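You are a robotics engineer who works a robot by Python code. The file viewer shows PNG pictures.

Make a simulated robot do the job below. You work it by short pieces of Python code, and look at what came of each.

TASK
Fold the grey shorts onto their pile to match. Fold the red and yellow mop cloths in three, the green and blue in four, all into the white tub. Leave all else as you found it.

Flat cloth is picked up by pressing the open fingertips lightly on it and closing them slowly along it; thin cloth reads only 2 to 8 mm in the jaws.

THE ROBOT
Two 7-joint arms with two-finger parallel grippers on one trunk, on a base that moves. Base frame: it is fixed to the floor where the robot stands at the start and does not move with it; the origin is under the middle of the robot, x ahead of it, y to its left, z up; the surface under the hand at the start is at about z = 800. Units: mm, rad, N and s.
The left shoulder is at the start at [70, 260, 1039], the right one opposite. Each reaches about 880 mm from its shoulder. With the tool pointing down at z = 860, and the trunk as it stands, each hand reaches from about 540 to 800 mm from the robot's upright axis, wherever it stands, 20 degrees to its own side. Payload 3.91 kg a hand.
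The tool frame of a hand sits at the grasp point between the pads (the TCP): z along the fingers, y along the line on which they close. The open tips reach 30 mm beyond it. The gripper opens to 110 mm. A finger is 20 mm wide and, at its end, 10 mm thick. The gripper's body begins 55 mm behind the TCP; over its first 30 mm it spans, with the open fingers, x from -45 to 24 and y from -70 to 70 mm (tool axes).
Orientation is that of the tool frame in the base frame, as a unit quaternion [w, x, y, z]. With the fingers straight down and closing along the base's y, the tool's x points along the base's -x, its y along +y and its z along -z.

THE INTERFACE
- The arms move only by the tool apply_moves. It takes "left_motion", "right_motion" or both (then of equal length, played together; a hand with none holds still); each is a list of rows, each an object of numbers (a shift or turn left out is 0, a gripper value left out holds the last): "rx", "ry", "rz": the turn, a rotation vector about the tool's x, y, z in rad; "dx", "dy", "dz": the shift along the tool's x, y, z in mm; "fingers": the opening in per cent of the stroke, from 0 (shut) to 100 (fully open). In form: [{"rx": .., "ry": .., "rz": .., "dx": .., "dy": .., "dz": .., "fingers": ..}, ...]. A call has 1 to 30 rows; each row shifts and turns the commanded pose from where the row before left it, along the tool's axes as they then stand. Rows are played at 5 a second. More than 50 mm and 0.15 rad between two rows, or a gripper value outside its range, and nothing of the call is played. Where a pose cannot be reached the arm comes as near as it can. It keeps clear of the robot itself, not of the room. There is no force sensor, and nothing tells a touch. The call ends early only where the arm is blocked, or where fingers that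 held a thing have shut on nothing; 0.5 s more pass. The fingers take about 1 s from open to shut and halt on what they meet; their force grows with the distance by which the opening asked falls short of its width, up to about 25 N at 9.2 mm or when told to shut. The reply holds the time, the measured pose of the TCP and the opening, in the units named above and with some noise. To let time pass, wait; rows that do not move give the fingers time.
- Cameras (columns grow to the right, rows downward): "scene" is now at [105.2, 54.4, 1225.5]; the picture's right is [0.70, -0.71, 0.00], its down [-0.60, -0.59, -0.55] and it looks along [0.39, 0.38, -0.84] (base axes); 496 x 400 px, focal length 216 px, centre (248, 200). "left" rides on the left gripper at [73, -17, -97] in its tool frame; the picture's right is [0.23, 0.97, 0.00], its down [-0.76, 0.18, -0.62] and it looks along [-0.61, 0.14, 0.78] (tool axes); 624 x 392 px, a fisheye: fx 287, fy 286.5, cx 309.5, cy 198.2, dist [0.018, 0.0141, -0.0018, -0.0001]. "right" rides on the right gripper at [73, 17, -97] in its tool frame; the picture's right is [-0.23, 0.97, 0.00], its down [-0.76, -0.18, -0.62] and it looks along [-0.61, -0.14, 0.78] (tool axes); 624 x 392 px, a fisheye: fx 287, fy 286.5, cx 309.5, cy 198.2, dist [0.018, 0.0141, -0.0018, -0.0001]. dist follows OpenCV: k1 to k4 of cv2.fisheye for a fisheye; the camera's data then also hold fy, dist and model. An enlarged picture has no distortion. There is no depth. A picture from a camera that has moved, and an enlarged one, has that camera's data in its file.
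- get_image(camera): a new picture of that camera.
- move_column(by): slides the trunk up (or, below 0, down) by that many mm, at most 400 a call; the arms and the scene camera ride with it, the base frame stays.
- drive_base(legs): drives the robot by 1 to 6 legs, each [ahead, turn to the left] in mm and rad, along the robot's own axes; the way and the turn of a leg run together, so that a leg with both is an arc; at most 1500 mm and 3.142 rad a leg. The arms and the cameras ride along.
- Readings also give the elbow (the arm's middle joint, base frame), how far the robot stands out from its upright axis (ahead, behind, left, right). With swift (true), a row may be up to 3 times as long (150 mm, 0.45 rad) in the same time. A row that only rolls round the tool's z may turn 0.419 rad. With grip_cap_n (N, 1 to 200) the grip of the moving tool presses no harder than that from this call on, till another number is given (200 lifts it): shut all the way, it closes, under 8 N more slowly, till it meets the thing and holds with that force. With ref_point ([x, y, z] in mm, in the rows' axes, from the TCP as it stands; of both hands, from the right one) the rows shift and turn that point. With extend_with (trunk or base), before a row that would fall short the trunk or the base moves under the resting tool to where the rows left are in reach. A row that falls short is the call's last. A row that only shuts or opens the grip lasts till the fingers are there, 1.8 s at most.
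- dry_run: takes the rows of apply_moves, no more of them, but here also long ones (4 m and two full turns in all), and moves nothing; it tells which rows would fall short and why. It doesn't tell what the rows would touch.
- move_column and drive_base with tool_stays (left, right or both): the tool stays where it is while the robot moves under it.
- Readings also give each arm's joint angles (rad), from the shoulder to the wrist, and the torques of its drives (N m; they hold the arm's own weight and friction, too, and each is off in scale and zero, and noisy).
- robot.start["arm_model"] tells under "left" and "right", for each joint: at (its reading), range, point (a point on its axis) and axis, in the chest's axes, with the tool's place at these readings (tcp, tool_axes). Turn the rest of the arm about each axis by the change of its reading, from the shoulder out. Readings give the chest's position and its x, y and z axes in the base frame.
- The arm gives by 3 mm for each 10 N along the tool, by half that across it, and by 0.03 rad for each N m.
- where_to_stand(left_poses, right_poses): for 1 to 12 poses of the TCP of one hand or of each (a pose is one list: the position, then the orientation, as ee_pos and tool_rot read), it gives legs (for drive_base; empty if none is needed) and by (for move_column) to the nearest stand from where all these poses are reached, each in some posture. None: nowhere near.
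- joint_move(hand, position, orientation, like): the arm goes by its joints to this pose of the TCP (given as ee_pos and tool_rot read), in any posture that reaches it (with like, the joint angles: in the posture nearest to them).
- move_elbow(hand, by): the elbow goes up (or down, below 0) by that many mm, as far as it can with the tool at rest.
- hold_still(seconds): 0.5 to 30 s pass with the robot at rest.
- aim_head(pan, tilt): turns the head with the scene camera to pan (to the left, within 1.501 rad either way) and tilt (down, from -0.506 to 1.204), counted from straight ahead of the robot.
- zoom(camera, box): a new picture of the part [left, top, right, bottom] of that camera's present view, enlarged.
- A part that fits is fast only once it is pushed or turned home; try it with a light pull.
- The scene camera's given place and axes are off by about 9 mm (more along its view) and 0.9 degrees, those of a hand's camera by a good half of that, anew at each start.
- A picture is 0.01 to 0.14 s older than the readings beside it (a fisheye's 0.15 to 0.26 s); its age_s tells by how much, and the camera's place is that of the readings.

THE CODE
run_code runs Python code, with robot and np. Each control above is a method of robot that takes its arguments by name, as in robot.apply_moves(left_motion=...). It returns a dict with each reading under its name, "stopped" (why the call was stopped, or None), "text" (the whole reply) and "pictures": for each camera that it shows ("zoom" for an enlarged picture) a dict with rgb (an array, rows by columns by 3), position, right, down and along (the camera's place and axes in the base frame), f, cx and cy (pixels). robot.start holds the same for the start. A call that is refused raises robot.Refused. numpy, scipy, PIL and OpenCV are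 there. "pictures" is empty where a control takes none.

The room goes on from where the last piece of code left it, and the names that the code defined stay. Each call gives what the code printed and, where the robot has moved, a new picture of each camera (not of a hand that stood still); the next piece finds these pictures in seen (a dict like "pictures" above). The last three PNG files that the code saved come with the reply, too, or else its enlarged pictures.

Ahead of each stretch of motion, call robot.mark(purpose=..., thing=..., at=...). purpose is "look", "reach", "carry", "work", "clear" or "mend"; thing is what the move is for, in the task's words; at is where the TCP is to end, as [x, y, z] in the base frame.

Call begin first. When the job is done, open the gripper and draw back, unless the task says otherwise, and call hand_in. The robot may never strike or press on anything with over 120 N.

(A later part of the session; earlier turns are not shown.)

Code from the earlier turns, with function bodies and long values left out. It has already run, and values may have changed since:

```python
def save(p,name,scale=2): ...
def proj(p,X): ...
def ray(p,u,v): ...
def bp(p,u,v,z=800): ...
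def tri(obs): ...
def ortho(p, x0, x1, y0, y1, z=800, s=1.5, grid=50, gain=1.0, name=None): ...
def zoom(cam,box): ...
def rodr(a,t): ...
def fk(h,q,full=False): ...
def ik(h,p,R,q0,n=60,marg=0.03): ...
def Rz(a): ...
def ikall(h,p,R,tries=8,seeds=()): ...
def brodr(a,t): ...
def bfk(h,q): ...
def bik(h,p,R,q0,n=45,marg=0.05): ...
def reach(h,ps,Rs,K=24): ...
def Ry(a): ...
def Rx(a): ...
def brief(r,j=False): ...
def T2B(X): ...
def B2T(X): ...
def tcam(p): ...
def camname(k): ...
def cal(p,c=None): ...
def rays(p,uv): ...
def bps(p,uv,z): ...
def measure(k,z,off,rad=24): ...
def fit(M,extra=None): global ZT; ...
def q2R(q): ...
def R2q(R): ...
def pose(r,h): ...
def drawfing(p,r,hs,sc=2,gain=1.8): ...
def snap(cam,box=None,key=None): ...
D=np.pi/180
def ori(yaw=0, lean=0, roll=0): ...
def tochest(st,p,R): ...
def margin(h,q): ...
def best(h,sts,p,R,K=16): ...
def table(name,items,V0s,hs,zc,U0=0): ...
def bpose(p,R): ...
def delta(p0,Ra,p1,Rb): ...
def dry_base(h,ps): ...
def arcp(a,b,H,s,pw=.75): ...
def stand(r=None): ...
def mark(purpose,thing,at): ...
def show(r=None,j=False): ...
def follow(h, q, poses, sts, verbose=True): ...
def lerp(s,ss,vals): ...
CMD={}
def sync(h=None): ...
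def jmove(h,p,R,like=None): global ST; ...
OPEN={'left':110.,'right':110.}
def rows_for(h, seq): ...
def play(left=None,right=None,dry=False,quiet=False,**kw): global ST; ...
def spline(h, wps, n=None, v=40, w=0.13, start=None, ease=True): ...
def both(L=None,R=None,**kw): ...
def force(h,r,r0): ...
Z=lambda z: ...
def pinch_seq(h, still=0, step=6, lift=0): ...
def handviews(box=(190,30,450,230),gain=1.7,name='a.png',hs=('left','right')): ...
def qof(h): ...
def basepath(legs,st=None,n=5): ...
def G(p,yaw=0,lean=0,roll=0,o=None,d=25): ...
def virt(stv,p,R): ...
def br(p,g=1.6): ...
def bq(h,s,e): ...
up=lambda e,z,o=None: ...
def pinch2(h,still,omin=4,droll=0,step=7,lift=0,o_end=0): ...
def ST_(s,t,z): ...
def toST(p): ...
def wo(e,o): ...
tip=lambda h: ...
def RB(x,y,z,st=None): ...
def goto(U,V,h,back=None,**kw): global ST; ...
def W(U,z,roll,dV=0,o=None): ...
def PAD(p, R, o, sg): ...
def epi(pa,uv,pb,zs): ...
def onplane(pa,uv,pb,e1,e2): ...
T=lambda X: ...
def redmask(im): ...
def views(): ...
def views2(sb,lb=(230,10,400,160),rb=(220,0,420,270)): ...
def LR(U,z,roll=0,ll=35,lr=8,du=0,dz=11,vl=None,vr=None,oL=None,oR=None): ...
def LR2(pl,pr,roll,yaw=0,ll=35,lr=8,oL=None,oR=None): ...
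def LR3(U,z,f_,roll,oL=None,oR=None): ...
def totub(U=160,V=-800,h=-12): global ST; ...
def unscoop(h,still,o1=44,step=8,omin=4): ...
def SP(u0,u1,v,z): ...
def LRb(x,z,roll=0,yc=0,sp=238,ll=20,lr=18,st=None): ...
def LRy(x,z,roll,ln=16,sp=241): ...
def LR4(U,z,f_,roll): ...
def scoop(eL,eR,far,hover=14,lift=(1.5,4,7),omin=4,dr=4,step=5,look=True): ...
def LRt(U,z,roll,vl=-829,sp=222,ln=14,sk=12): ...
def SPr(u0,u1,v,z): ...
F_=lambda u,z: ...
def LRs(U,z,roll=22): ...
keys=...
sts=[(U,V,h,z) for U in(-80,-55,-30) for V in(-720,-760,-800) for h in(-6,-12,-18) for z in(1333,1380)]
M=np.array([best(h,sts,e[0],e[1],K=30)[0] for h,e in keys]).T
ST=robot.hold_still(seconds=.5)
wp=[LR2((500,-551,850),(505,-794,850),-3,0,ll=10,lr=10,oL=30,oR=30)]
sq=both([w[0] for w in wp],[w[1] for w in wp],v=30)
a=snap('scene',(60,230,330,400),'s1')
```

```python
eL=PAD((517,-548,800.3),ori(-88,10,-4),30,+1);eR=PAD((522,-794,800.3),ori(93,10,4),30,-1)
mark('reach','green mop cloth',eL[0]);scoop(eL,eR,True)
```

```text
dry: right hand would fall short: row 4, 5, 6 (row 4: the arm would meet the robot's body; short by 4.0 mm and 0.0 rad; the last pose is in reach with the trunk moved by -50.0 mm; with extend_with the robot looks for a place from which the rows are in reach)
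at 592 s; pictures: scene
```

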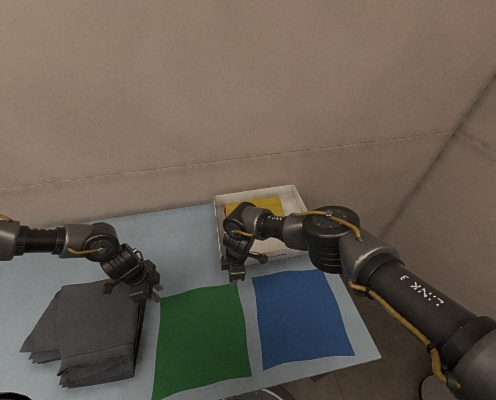

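```python
eR=PAD((522,-794,800.7),ori(93,13,4),30,-1)
sq=both([up(eL,54),up(eL,40)],[up(eR,54),up(eR,40)],v=14);ok=play(**sq,dry=True)
if ok:
    hv=both([up(eL,54)],[up(eR,54)],v=14);play(**hv,quiet=True)
    ST=robot.move_column(by=-40);sync();show()
    scoop(eL,eR,True,hover=6)
```

```text
dry: every row is in reach
t 593.9 stopped: None stand [  22.1 -765.3  -16.2 1340.9]
  left [ 503.4 -542.9  845.1] yaw,lean,roll [-87.8   9.9  -3.9] open 28.8 elbow [ 462. -321. 1251.]
  right [ 509.  -800.9  845.4] yaw,lean,roll [92.8 13.   3.9] open 29.0 elbow [  369. -1002.  1202.]
dry: every row is in reach
!! clock: 597.3
left_ee_pos: [619.4, -385.7, 858.1]
left_tool_rot: [0.031, 0.577, 0.809, -0.106]
left_opening: 0.0
left_joint angles: [1.265, 0.956, -2.011, 1.852, -0.836, -0.152, 1.124]
left_joint torques: [15.03, 2.87, 6.69, 1.68, 0.31, 0.25, -0.02]
left_elbow: [531.0, -175.0, 1256.0]
right_ee_pos: [697.8, -631.8, 858.1]
right_tool_rot: [-0.008, 0.804, -0.58, -0.132]
right_opening: 0.0
right_joint angles: [1.215, -0.257, -1.873, 0.874, -1.121, 0.122, 0.838]
right_joint torques: [21.62, -5.6, 4.69, 1.06, 0.1, 0.28, -0.16]
right_elbow: [639.0, -863.0, 1207.0]
left joints allow a turn about the tool's z of: [4.189, -1.92]
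right joints allow a turn about the tool's z of: [2.793, -4.363]
trunk travel left (down, up): [-851.0, 89.0]
robot x, y, heading: [235.9, -728.7, 0.004]
stands out: [560.0, 280.0, 630.0, 330.0]
chest position: [236.9, -727.8, 1340.9]
chest axes: [[1.0, 0.002, -0.0004], [-0.002, 1.0, -0.0004], [0.0004, 0.0004, 1.0]]
head pan, tilt: [0.099, 0.799]
stopped in row 10 (left hand): the held thing left the tool; the commanded pose is now the measured one
t 597.3 stopped: stopped in row 10 (left hand): the held thing left the tool; the commanded pose is now the measured one stand [  22.7 -765.   -16.2 1340.9]
  left [ 486.  -544.3  858.1] yaw,lean,roll [-88.   10.   -7.8] open 0.0 elbow [ 460. -317. 1256.]
  right [ 492.  -802.5  858.1] yaw,lean,roll [93.  12.9  8.1] open 0.0 elbow [  371. -1008.  1207.]
at 597 s; pictures: scene, right, left, c.png
```

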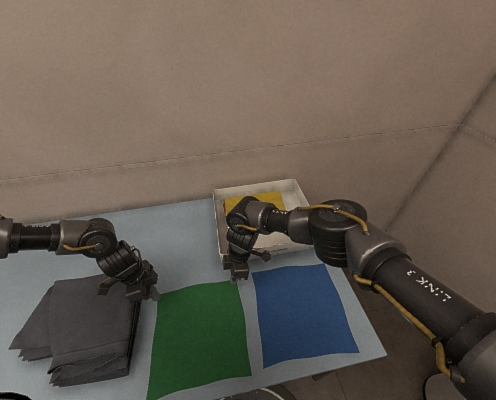

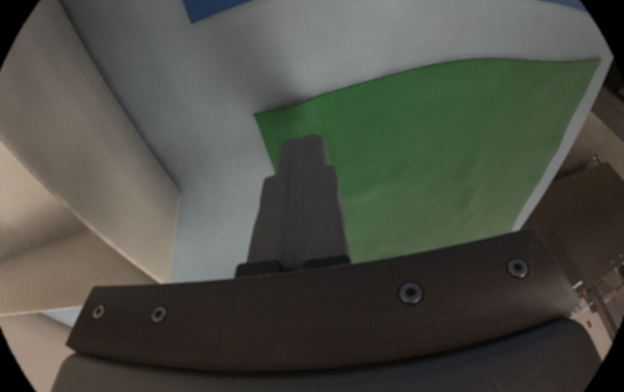

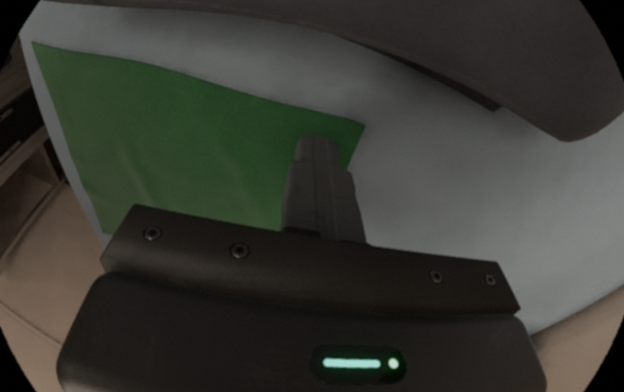

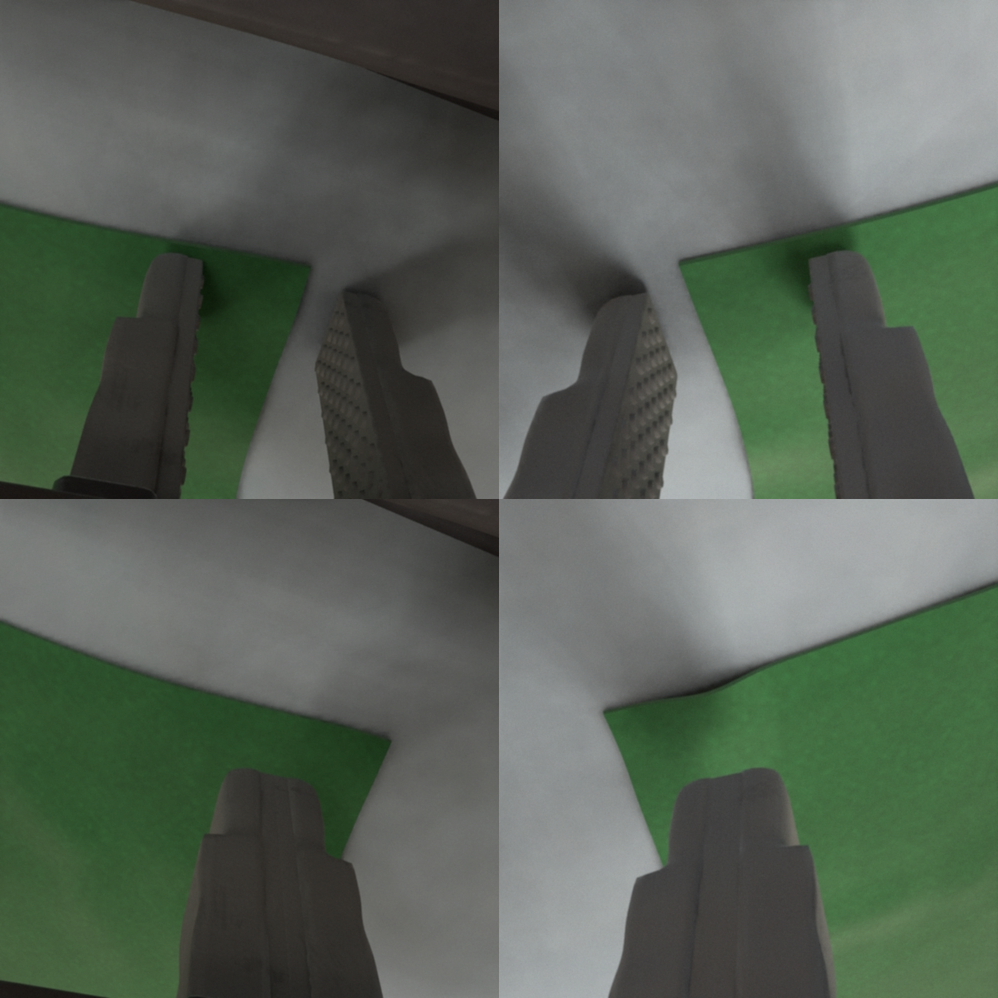

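```python
sync();OPEN['left']=OPEN['right']=0
eL=PAD((514.5,-549,799),ori(-88,7,-1.5),44,+1);eR=PAD((519.5,-793,799.8),ori(93,11,1.5),44,-1)
mark('mend','green mop cloth',eL[0])
hv=both([up(eL,22)],[up(eR,22)],n=4);play(**hv,quiet=True)
def scoop2(eL,eR,sl_,sr_,dl,dr,hover=8,lift=(1.5,4,7),omin=4,step=4.5,dv=(0,0,4)):
    sq=both([up(eL,hover),eL],[up(eR,hover),eR],v=12)
    if not play(**sq,dry=True):return
    play(**sq,quiet=True);print('press',[round(float(pose(ST,h)[0][2]-CMD[h][0][2]),1) for h in('left','right')])
    i0=np.concatenate([br(snap(h,(220,50,400,220)),1.5) for h in('left','right')],1)
    sl=pinch2('left',sl_,omin=omin,droll=dl,step=step);sr=pinch2('right',sr_,omin=omin,droll=dr,step=step)
    n=max(len(sl),len(sr));sl+=[sl[-1]]*(n-len(sl));sr+=[sr[-1]]*(n-len(sr))
    dv=np.array(dv,float);sl+=[(sl[-1][0]+dv*k,sl[-1][1],0) for k in lift];sr+=[(sr[-1][0]+dv*k,sr[-1][1],0) for k in lift]
    ok=play(left=sl,right=sr,quiet=True);show()
    i1=np.concatenate([br(snap(h,(220,50,400,220)),1.5) for h in('left','right')],1);save(np.concatenate([i0,i1],0),'c.png',.8)
scoop2(eL,eR,-1,+1,-2,2,dv=(-1,0,4))
```

```text
dry: every row is in reach
press [4.2, 2.3]
t 607.7 stopped: None stand [  22.7 -765.   -16.2 1340.9]
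  left [ 467.3 -547.3  857.9] yaw,lean,roll [-88.    7.1  -3.4] open 2.4 elbow [ 459. -317. 1250.]
  right [ 472.9 -801.1  858.3] yaw,lean,roll [93.1 11.2  3.5] open 3.1 elbow [  370. -1035.  1201.]
at 608 s; pictures: scene, right, left, c.png
```

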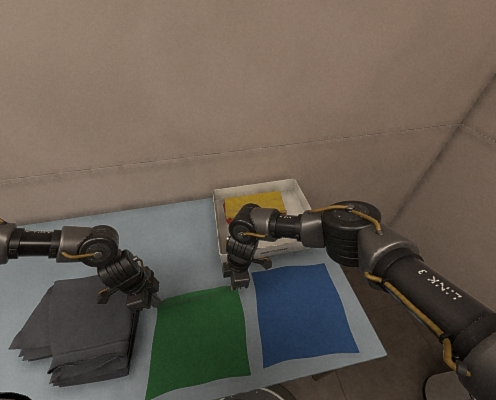

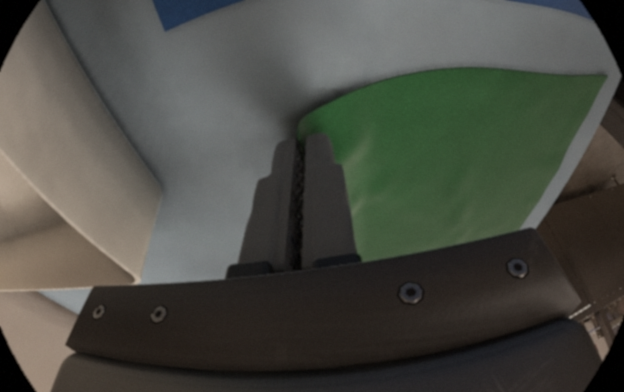

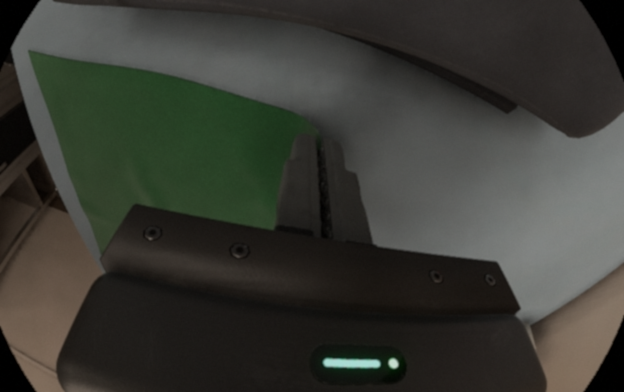

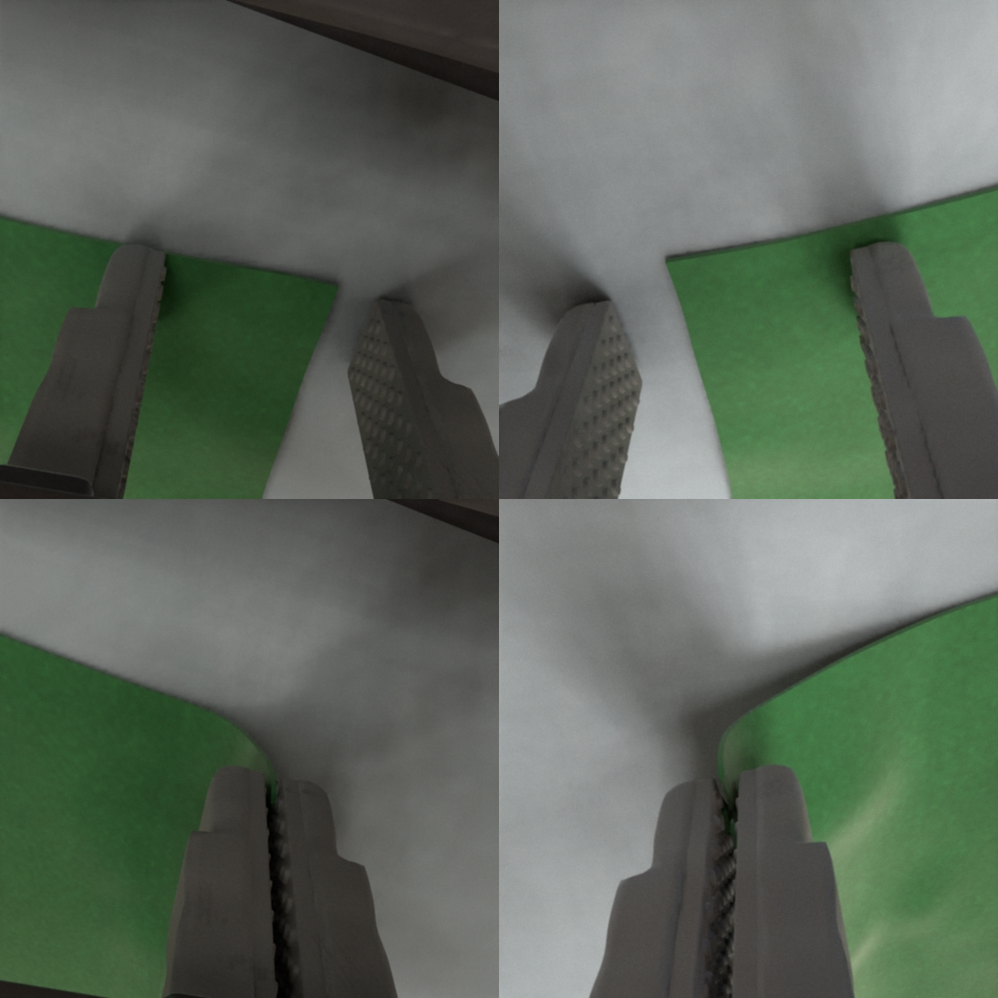

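```python
save(np.concatenate([br(snap('left',(285,110,365,190)),2.6),br(snap('right',(260,110,340,190)),2.2)],1),'a.png',1)
a=snap('scene',(135,265,265,400),'s1');save(br(a,1.7),'b.png',2);ortho(cal(a),200,560,-860,-480,z=802,s=2.4,gain=1.4,name='c.png');print(tip('left'),tip('right'))
```

```text
[ 465.53311952 -550.46551576  827.57589286] [ 470.56508806 -795.19771561  828.37589286]
at 608 s; pictures: a.png, b.png, c.png
```

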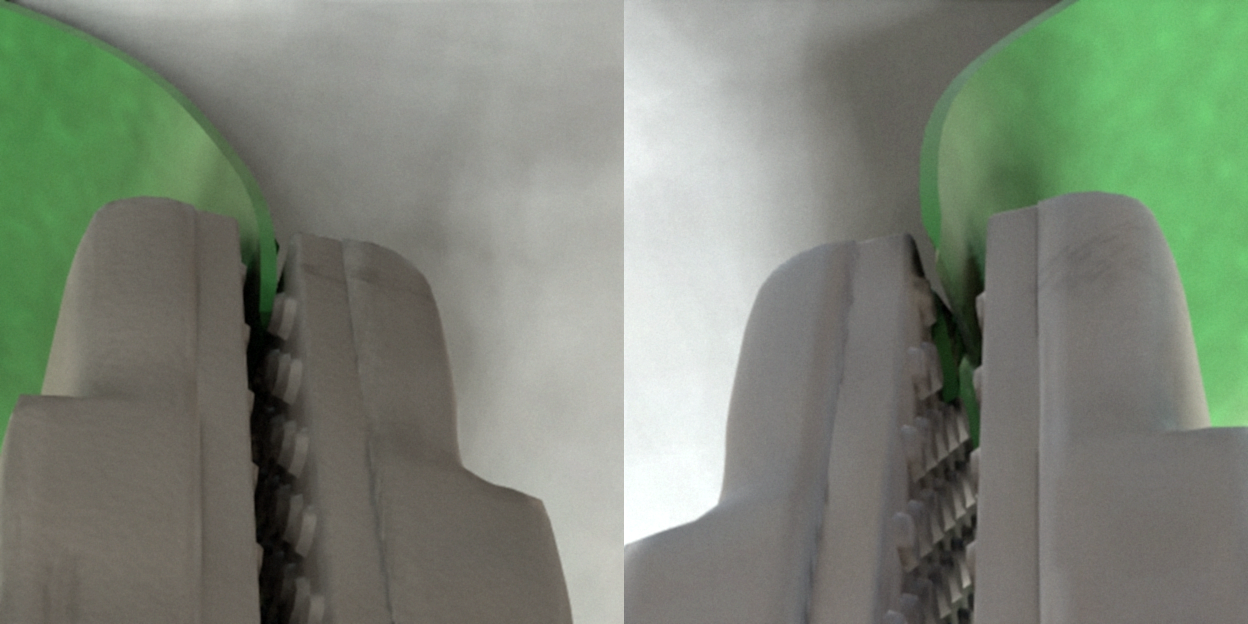

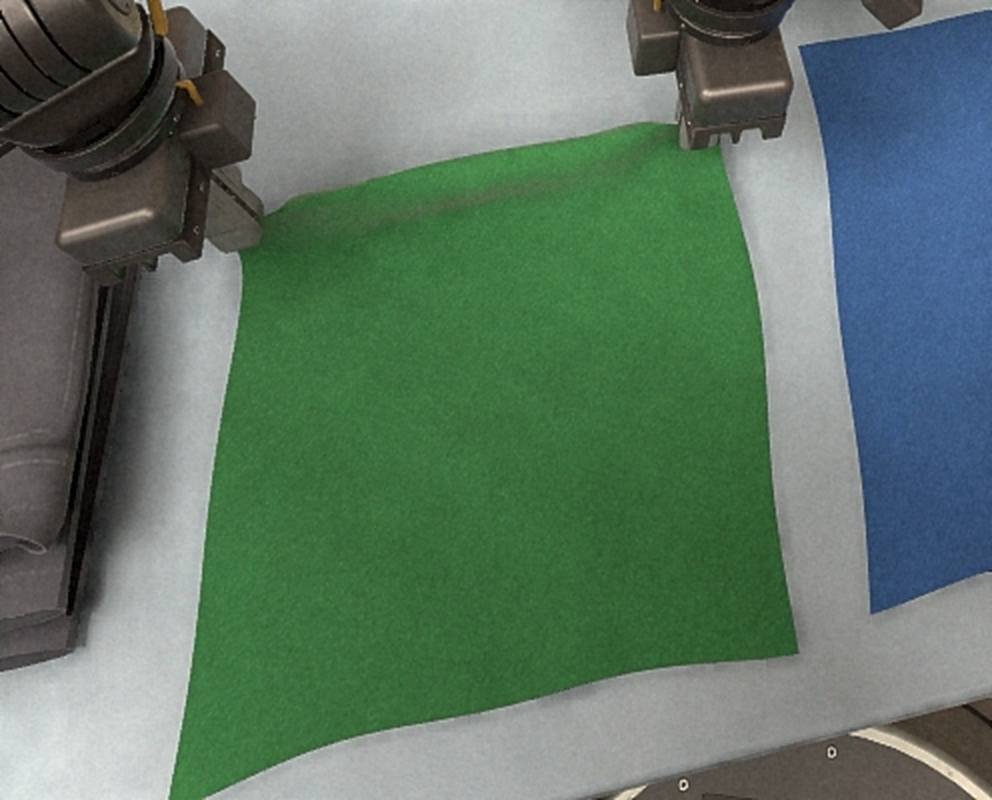

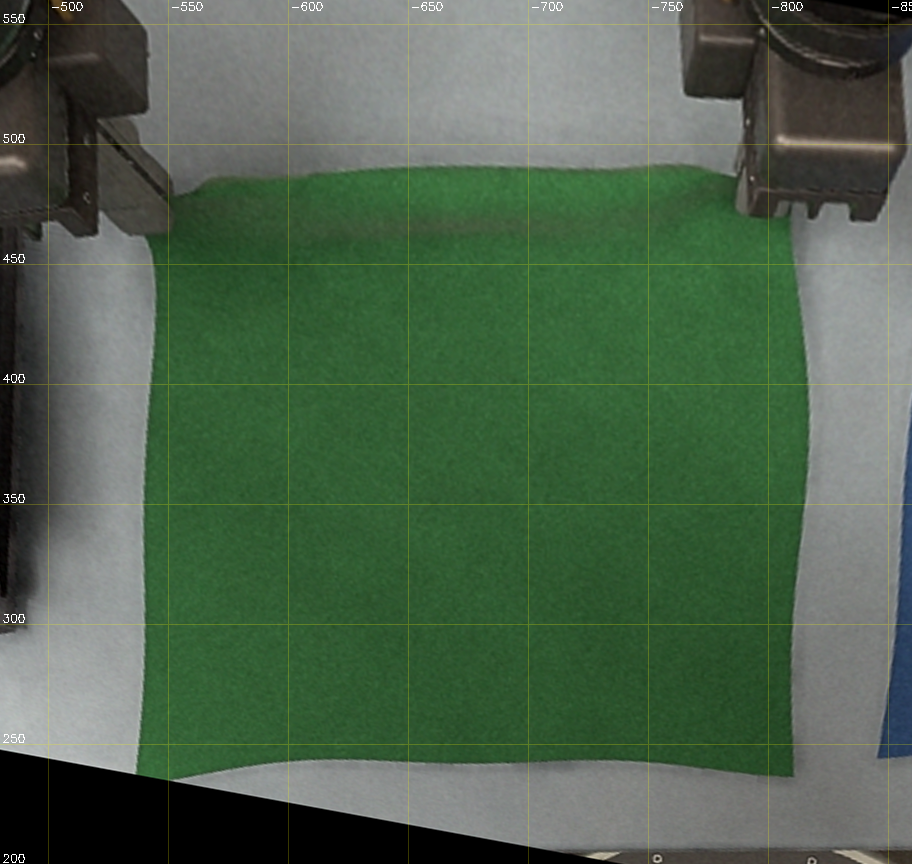

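```python
def LRg(U,z,roll,dv=0,ln=11): return LR2((U,-551+dv,z),(U+6,-796+dv,z),roll,1.5,ll=ln,lr=ln+2)
wp=[LRg(452,868,0,-6),LRg(432,905,3,-16)]
sq=both([w[0] for w in wp],[w[1] for w in wp],v=20)
if play(**sq,dry=True):
    mark('work','green mop cloth',(245,-675,845));play(**sq,quiet=True)
    ST=robot.drive_base(legs=[[-125.,0.]]);print(ST['stopped']);ST=robot.hold_still(seconds=.5);sync();show()
    a=snap('scene',(120,240,290,390),'s1');save(br(a,1.7),'a.png',2);ortho(cal(a),190,460,-860,-480,z=802,s=2.4,gain=1.4,name='b.png')
```

```text
dry: every row is in reach
None
t 612.3 stopped: None stand [ -95.4 -731.1  -16.3 1341. ]
  left [ 312.5 -527.9  934.6] yaw,lean,roll [-88.6  11.2   3. ] open 2.4 elbow [ 330. -257. 1283.]
  right [ 318.8 -784.9  934. ] yaw,lean,roll [91.4 12.9 -3. ] open 3.1 elbow [  257. -1069.  1233.]
at 613 s; pictures: scene, right, left, a.png, b.png
```

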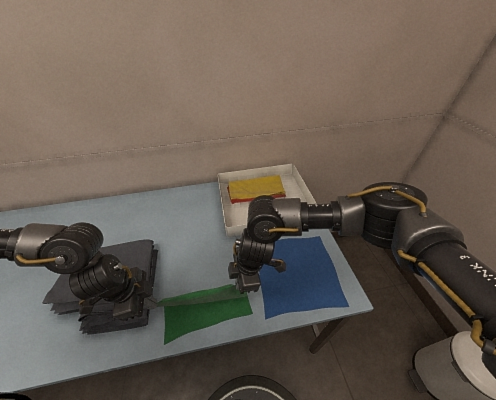

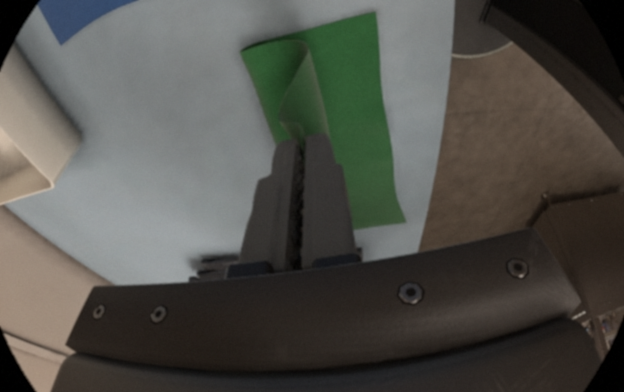

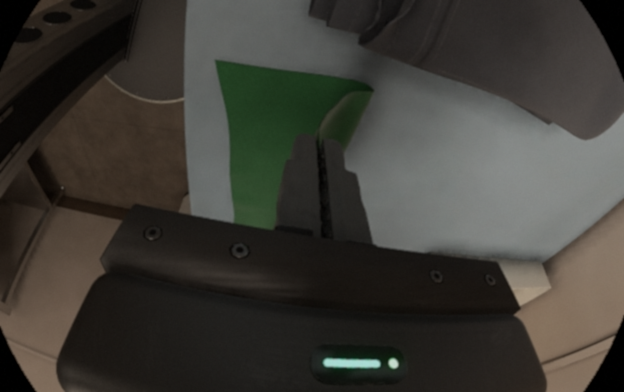

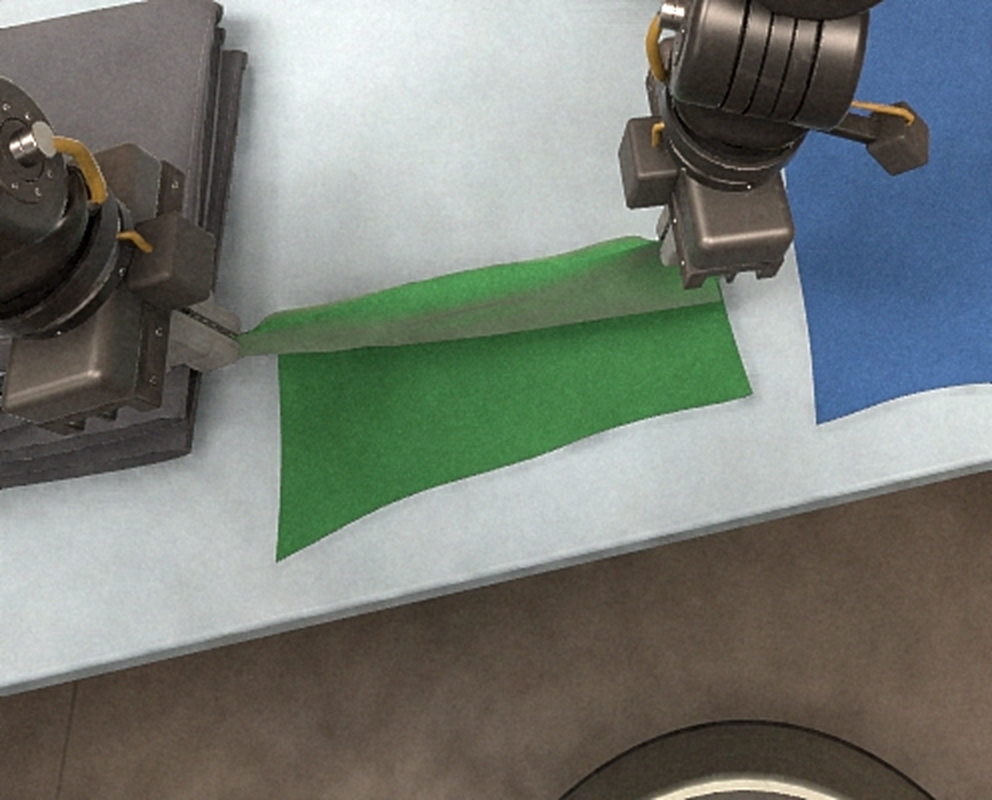

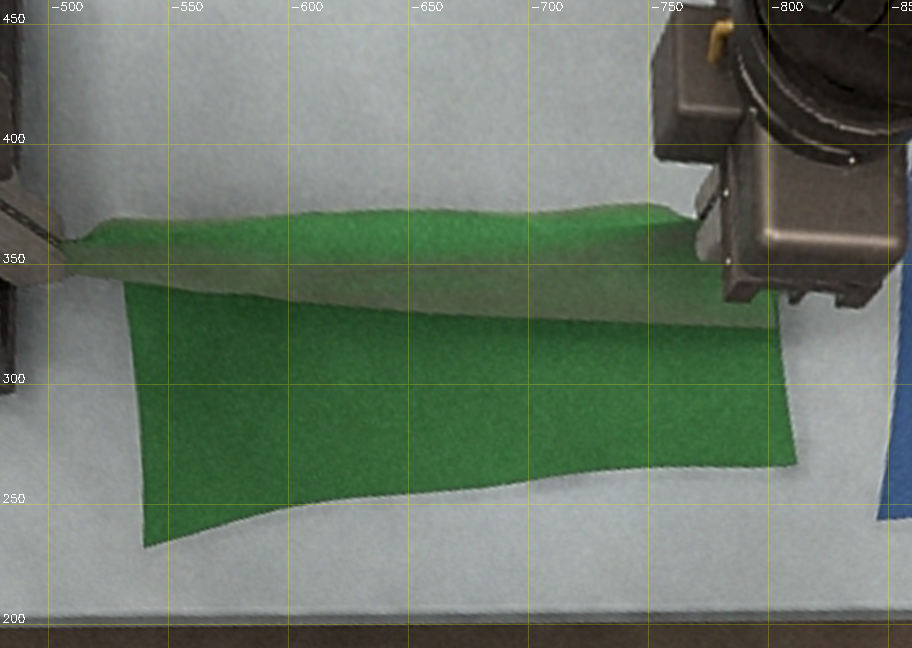

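```python
wp=[LR2((272,-547,868),(297,-791,868),10,5,ll=12,lr=13),LR2((250,-552,832),(281,-794,832),14,7,ll=12,lr=13),LR2((245,-553.5,812),(277,-795.5,812),16,7,ll=12,lr=13)]
sq=both([w[0] for w in wp],[w[1] for w in wp],v=18)
if play(**sq,dry=True):
    play(**sq)
    a=snap('scene',(120,240,290,390),'s1');ortho(cal(a),190,460,-860,-480,z=805,s=2.4,gain=1.5,name='b.png');handviews(name='c.png',box=(150,0,470,280),gain=1.7)
```

```text
dry: every row is in reach
t 615.0 stopped: None stand [ -95.3 -731.4  -16.3 1341. ]
  left [ 236.3 -548.9  840.6] yaw,lean,roll [-82.9  11.8  15.9] open 2.4 elbow [ 265. -252. 1158.]
  right [ 269.8 -803.5  840. ] yaw,lean,roll [ 97.   13.1 -16.2] open 3.1 elbow [  211. -1109.  1154.]
at 615 s; pictures: scene, right, left, b.png, c.png
```

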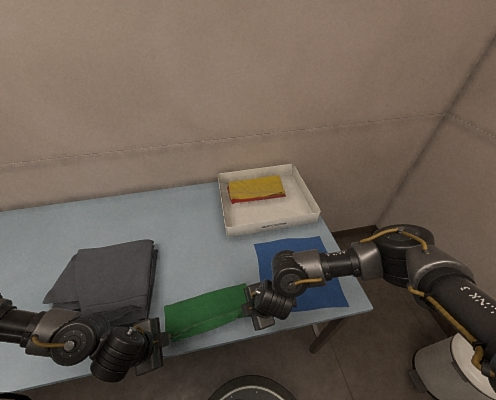

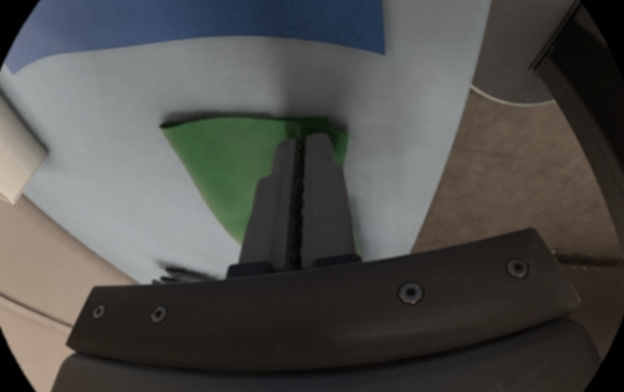

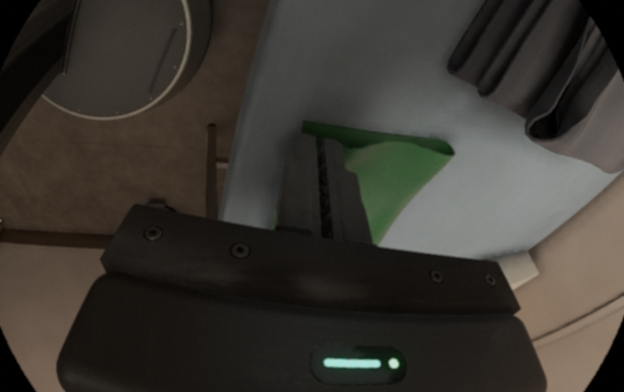

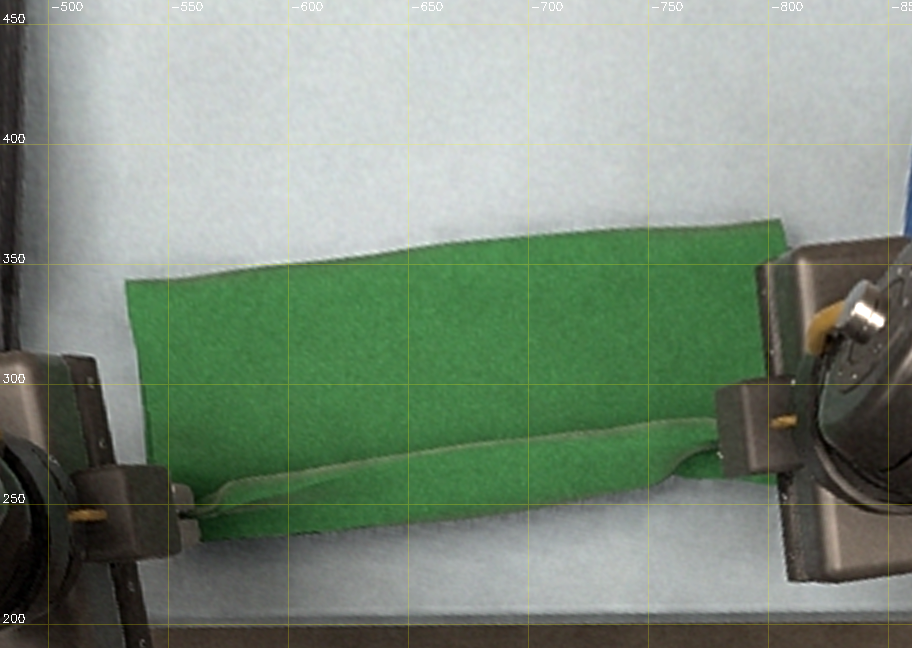

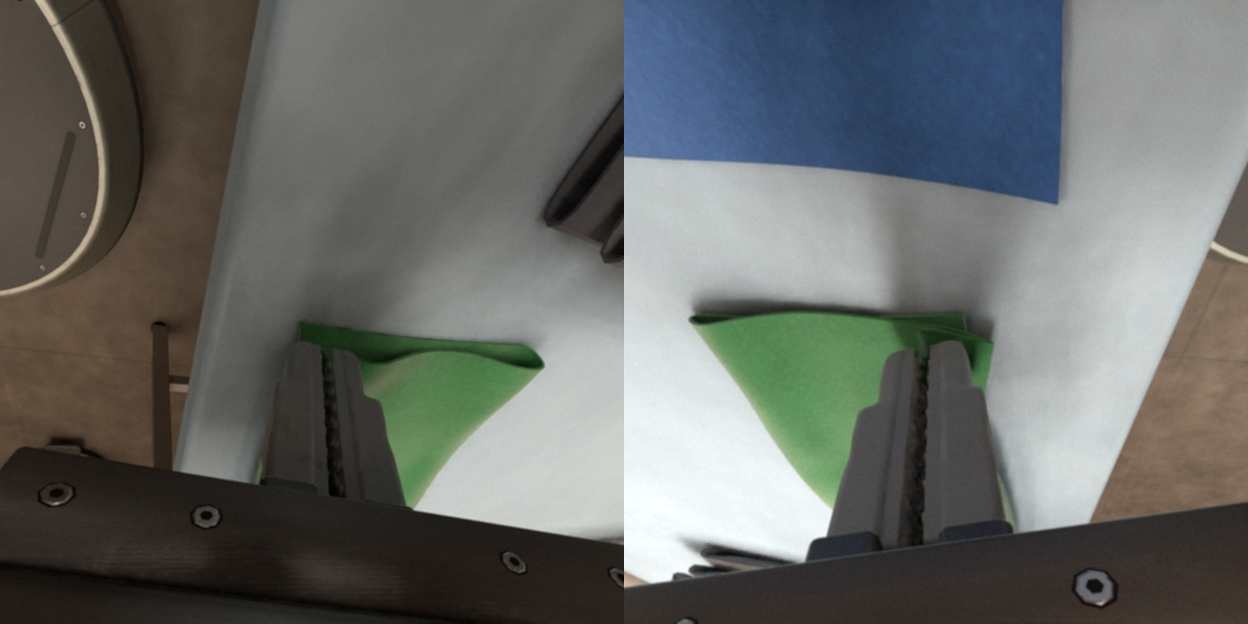

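```python
def LRg(U,z,roll,ln=12,yaw=7,du=32):
    dv=(U-245)*np.tan(5*D);return LR2((U,-553.5+dv,z),(U+du,-795.5+dv,z),roll,yaw,ll=ln,lr=ln+1)
wp=[LRg(262,865,12),LRg(315,915,6),LRg(385,928,0)]
sq=both([w[0] for w in wp],[w[1] for w in wp],v=20)
if play(**sq,dry=True):
    mark('mend','green mop cloth',wp[-1][0][0]);play(**sq)
    a=snap('scene',(120,240,290,390),'s1');ortho(cal(a),190,460,-860,-480,z=802,s=2.4,gain=1.5,name='b.png');handviews(name='c.png',box=(170,0,450,260),gain=1.7)
```

```text
dry: every row is in reach
t 618.1 stopped: None stand [ -95.  -731.4  -16.3 1341. ]
  left [ 384.6 -535.5  957.1] yaw,lean,roll [-83.   12.2   0.1] open 2.4 elbow [ 340. -265. 1305.]
  right [ 417.8 -790.1  957.5] yaw,lean,roll [97.2 13.2 -0.2] open 3.1 elbow [  271. -1021.  1269.]
at 618 s; pictures: scene, right, left, b.png, c.png
```

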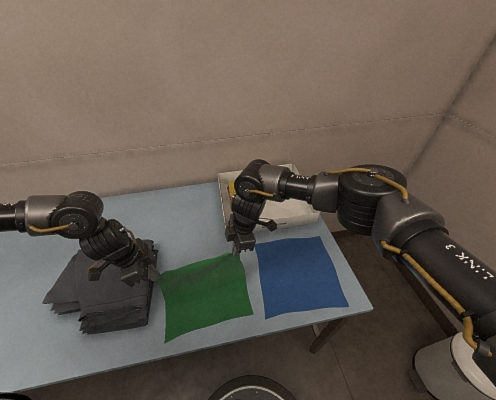

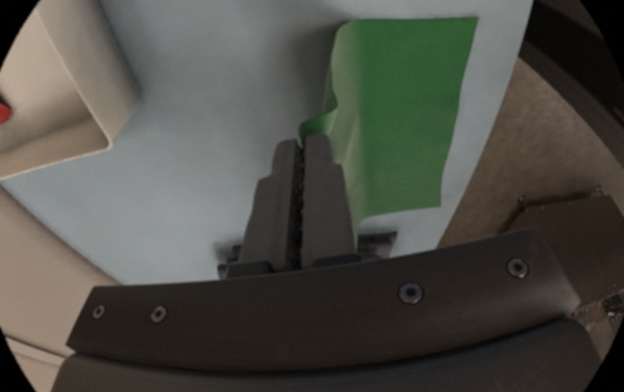

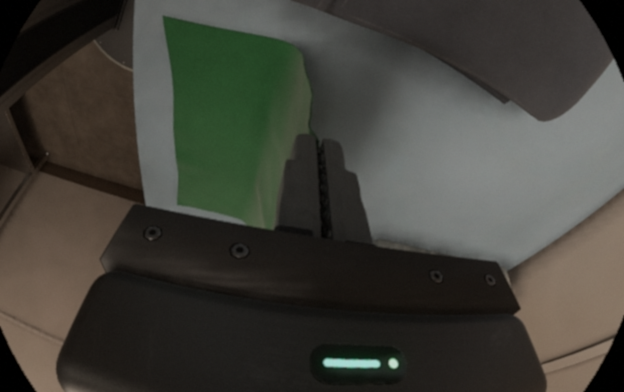

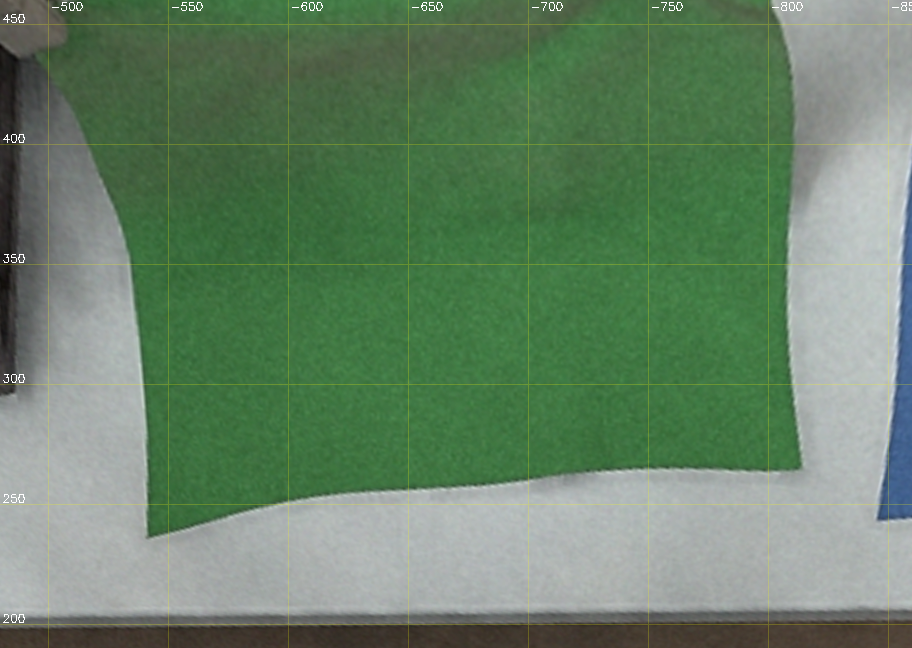

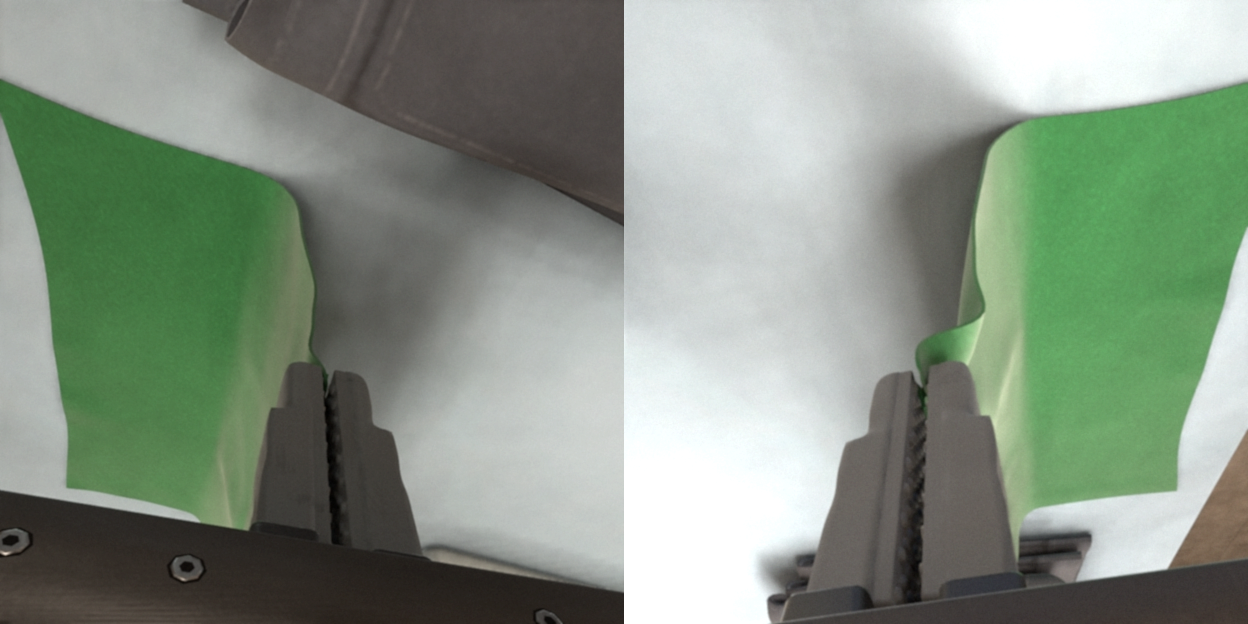

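```python
wp=[LRg(368,905,4,du=30,yaw=6),LRg(322,862,10,du=30,yaw=6),LRg(278,828,15,du=30,yaw=6),LRg(254,815,18,du=30,yaw=6)]
sq=both([w[0] for w in wp],[w[1] for w in wp],v=16)
if play(**sq,dry=True):
    mark('work','green mop cloth',wp[-1][0][0]);play(**sq)
    a=snap('scene',(120,240,290,390),'s1');ortho(cal(a),190,460,-860,-480,z=805,s=2.4,gain=1.5,name='b.png');handviews(name='c.png',box=(150,30,470,250),gain=1.7)
```

```text
dry: every row is in reach
t 621.5 stopped: None stand [ -95.1 -731.1  -16.3 1340.8]
  left [ 244.7 -547.1  842.6] yaw,lean,roll [-84.1  11.8  17.9] open 2.4 elbow [ 267. -251. 1162.]
  right [ 275.  -802.4  842.8] yaw,lean,roll [ 96.   13.2 -17.8] open 3.1 elbow [  213. -1109.  1157.]
at 622 s; pictures: scene, right, left, b.png, c.png
```

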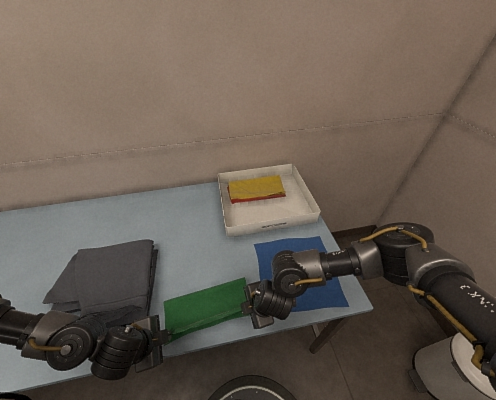

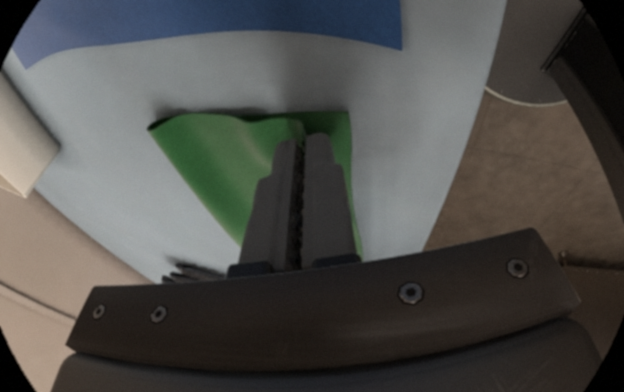

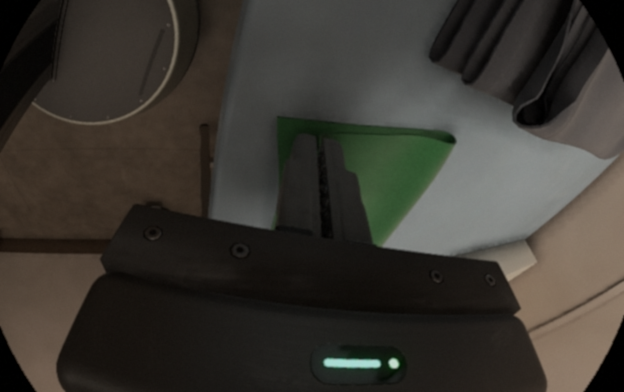

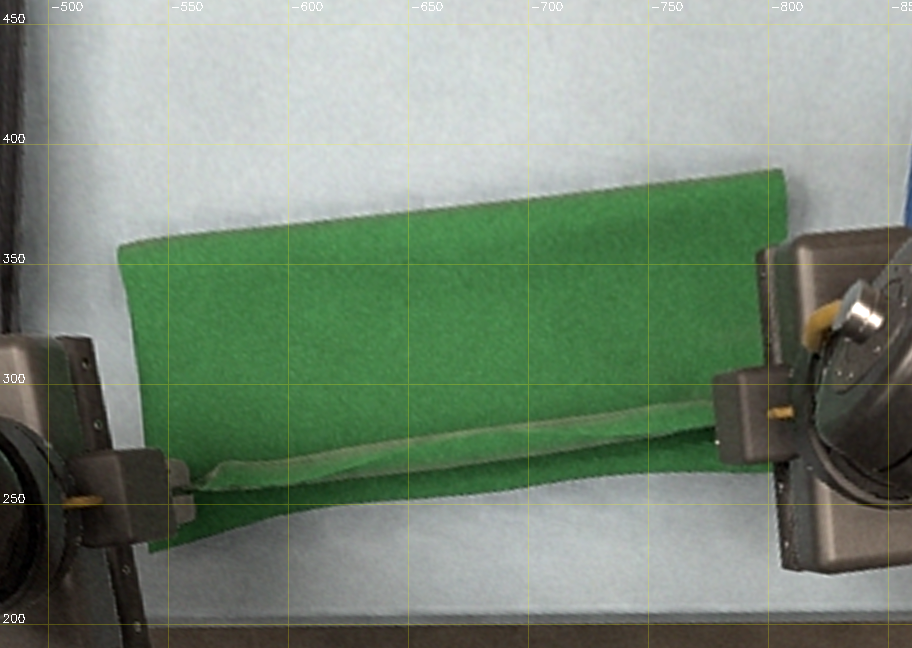

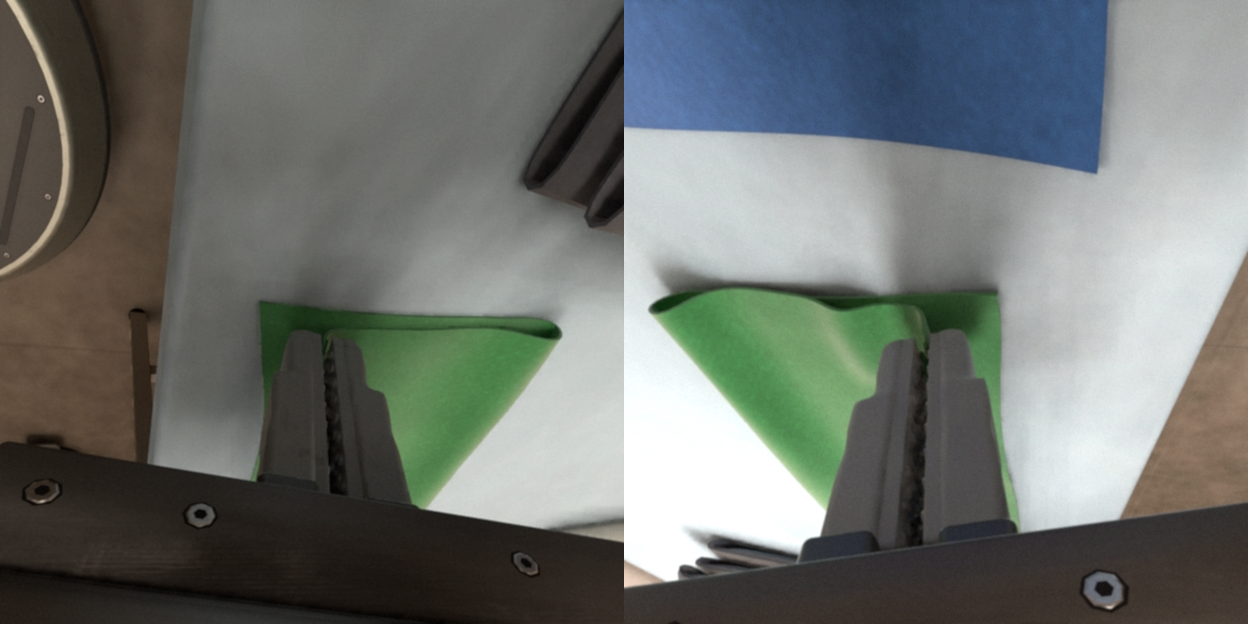

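```python
tl,tr=tip('left'),tip('right');u=np.array([np.cos(6*D),np.sin(6*D),0])
w0=LR2(tl+Z(-2),tr+Z(-2),18,6,ll=12,lr=13)
sq={h:[(e[0],e[1],o) for o in(10,20,26,26)] for h,e in zip(('left','right'),w0)}
mark('clear','green mop cloth',w0[0][0]);play(**sq,quiet=True)
i0=np.concatenate([br(snap(h,(220,50,400,220)),1.8) for h in('left','right')],1)
wp=[LR2(tl-18*u+Z(-2),tr-18*u+Z(-2),12,6,ll=12,lr=13,oL=26,oR=26),LR2(tl-34*u+Z(2),tr-34*u+Z(2),6,6,ll=12,lr=13,oL=26,oR=26),LR2(tl-30*u+Z(45),tr-30*u+Z(45),2,6,ll=12,lr=13,oL=32,oR=32)]
sq=both([w[0] for w in wp],[w[1] for w in wp],v=11)
if play(**sq,dry=True):
    play(**sq)
    i1=np.concatenate([br(snap('left',(260,20,500,220)),1.8),br(snap('right',(130,20,370,220)),1.6)],1);save(np.concatenate([i0,i1],0),'c.png',.8)
    a=snap('scene',(120,240,290,390),'s1');ortho(cal(a),190,460,-860,-480,z=805,s=2.4,gain=1.5,name='b.png')
```

```text
dry: every row is in reach
t 625.1 stopped: None stand [ -95.2 -731.7  -16.3 1340.8]
  left [ 222.6 -549.7  889.8] yaw,lean,roll [-84.2  11.7   2.2] open 30.5 elbow [ 338. -291. 1222.]
  right [ 253.9 -804.9  889.2] yaw,lean,roll [95.9 13.2 -1.9] open 32.2 elbow [  236. -1096.  1196.]
at 625 s; pictures: scene, right, left, c.png, b.png
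```

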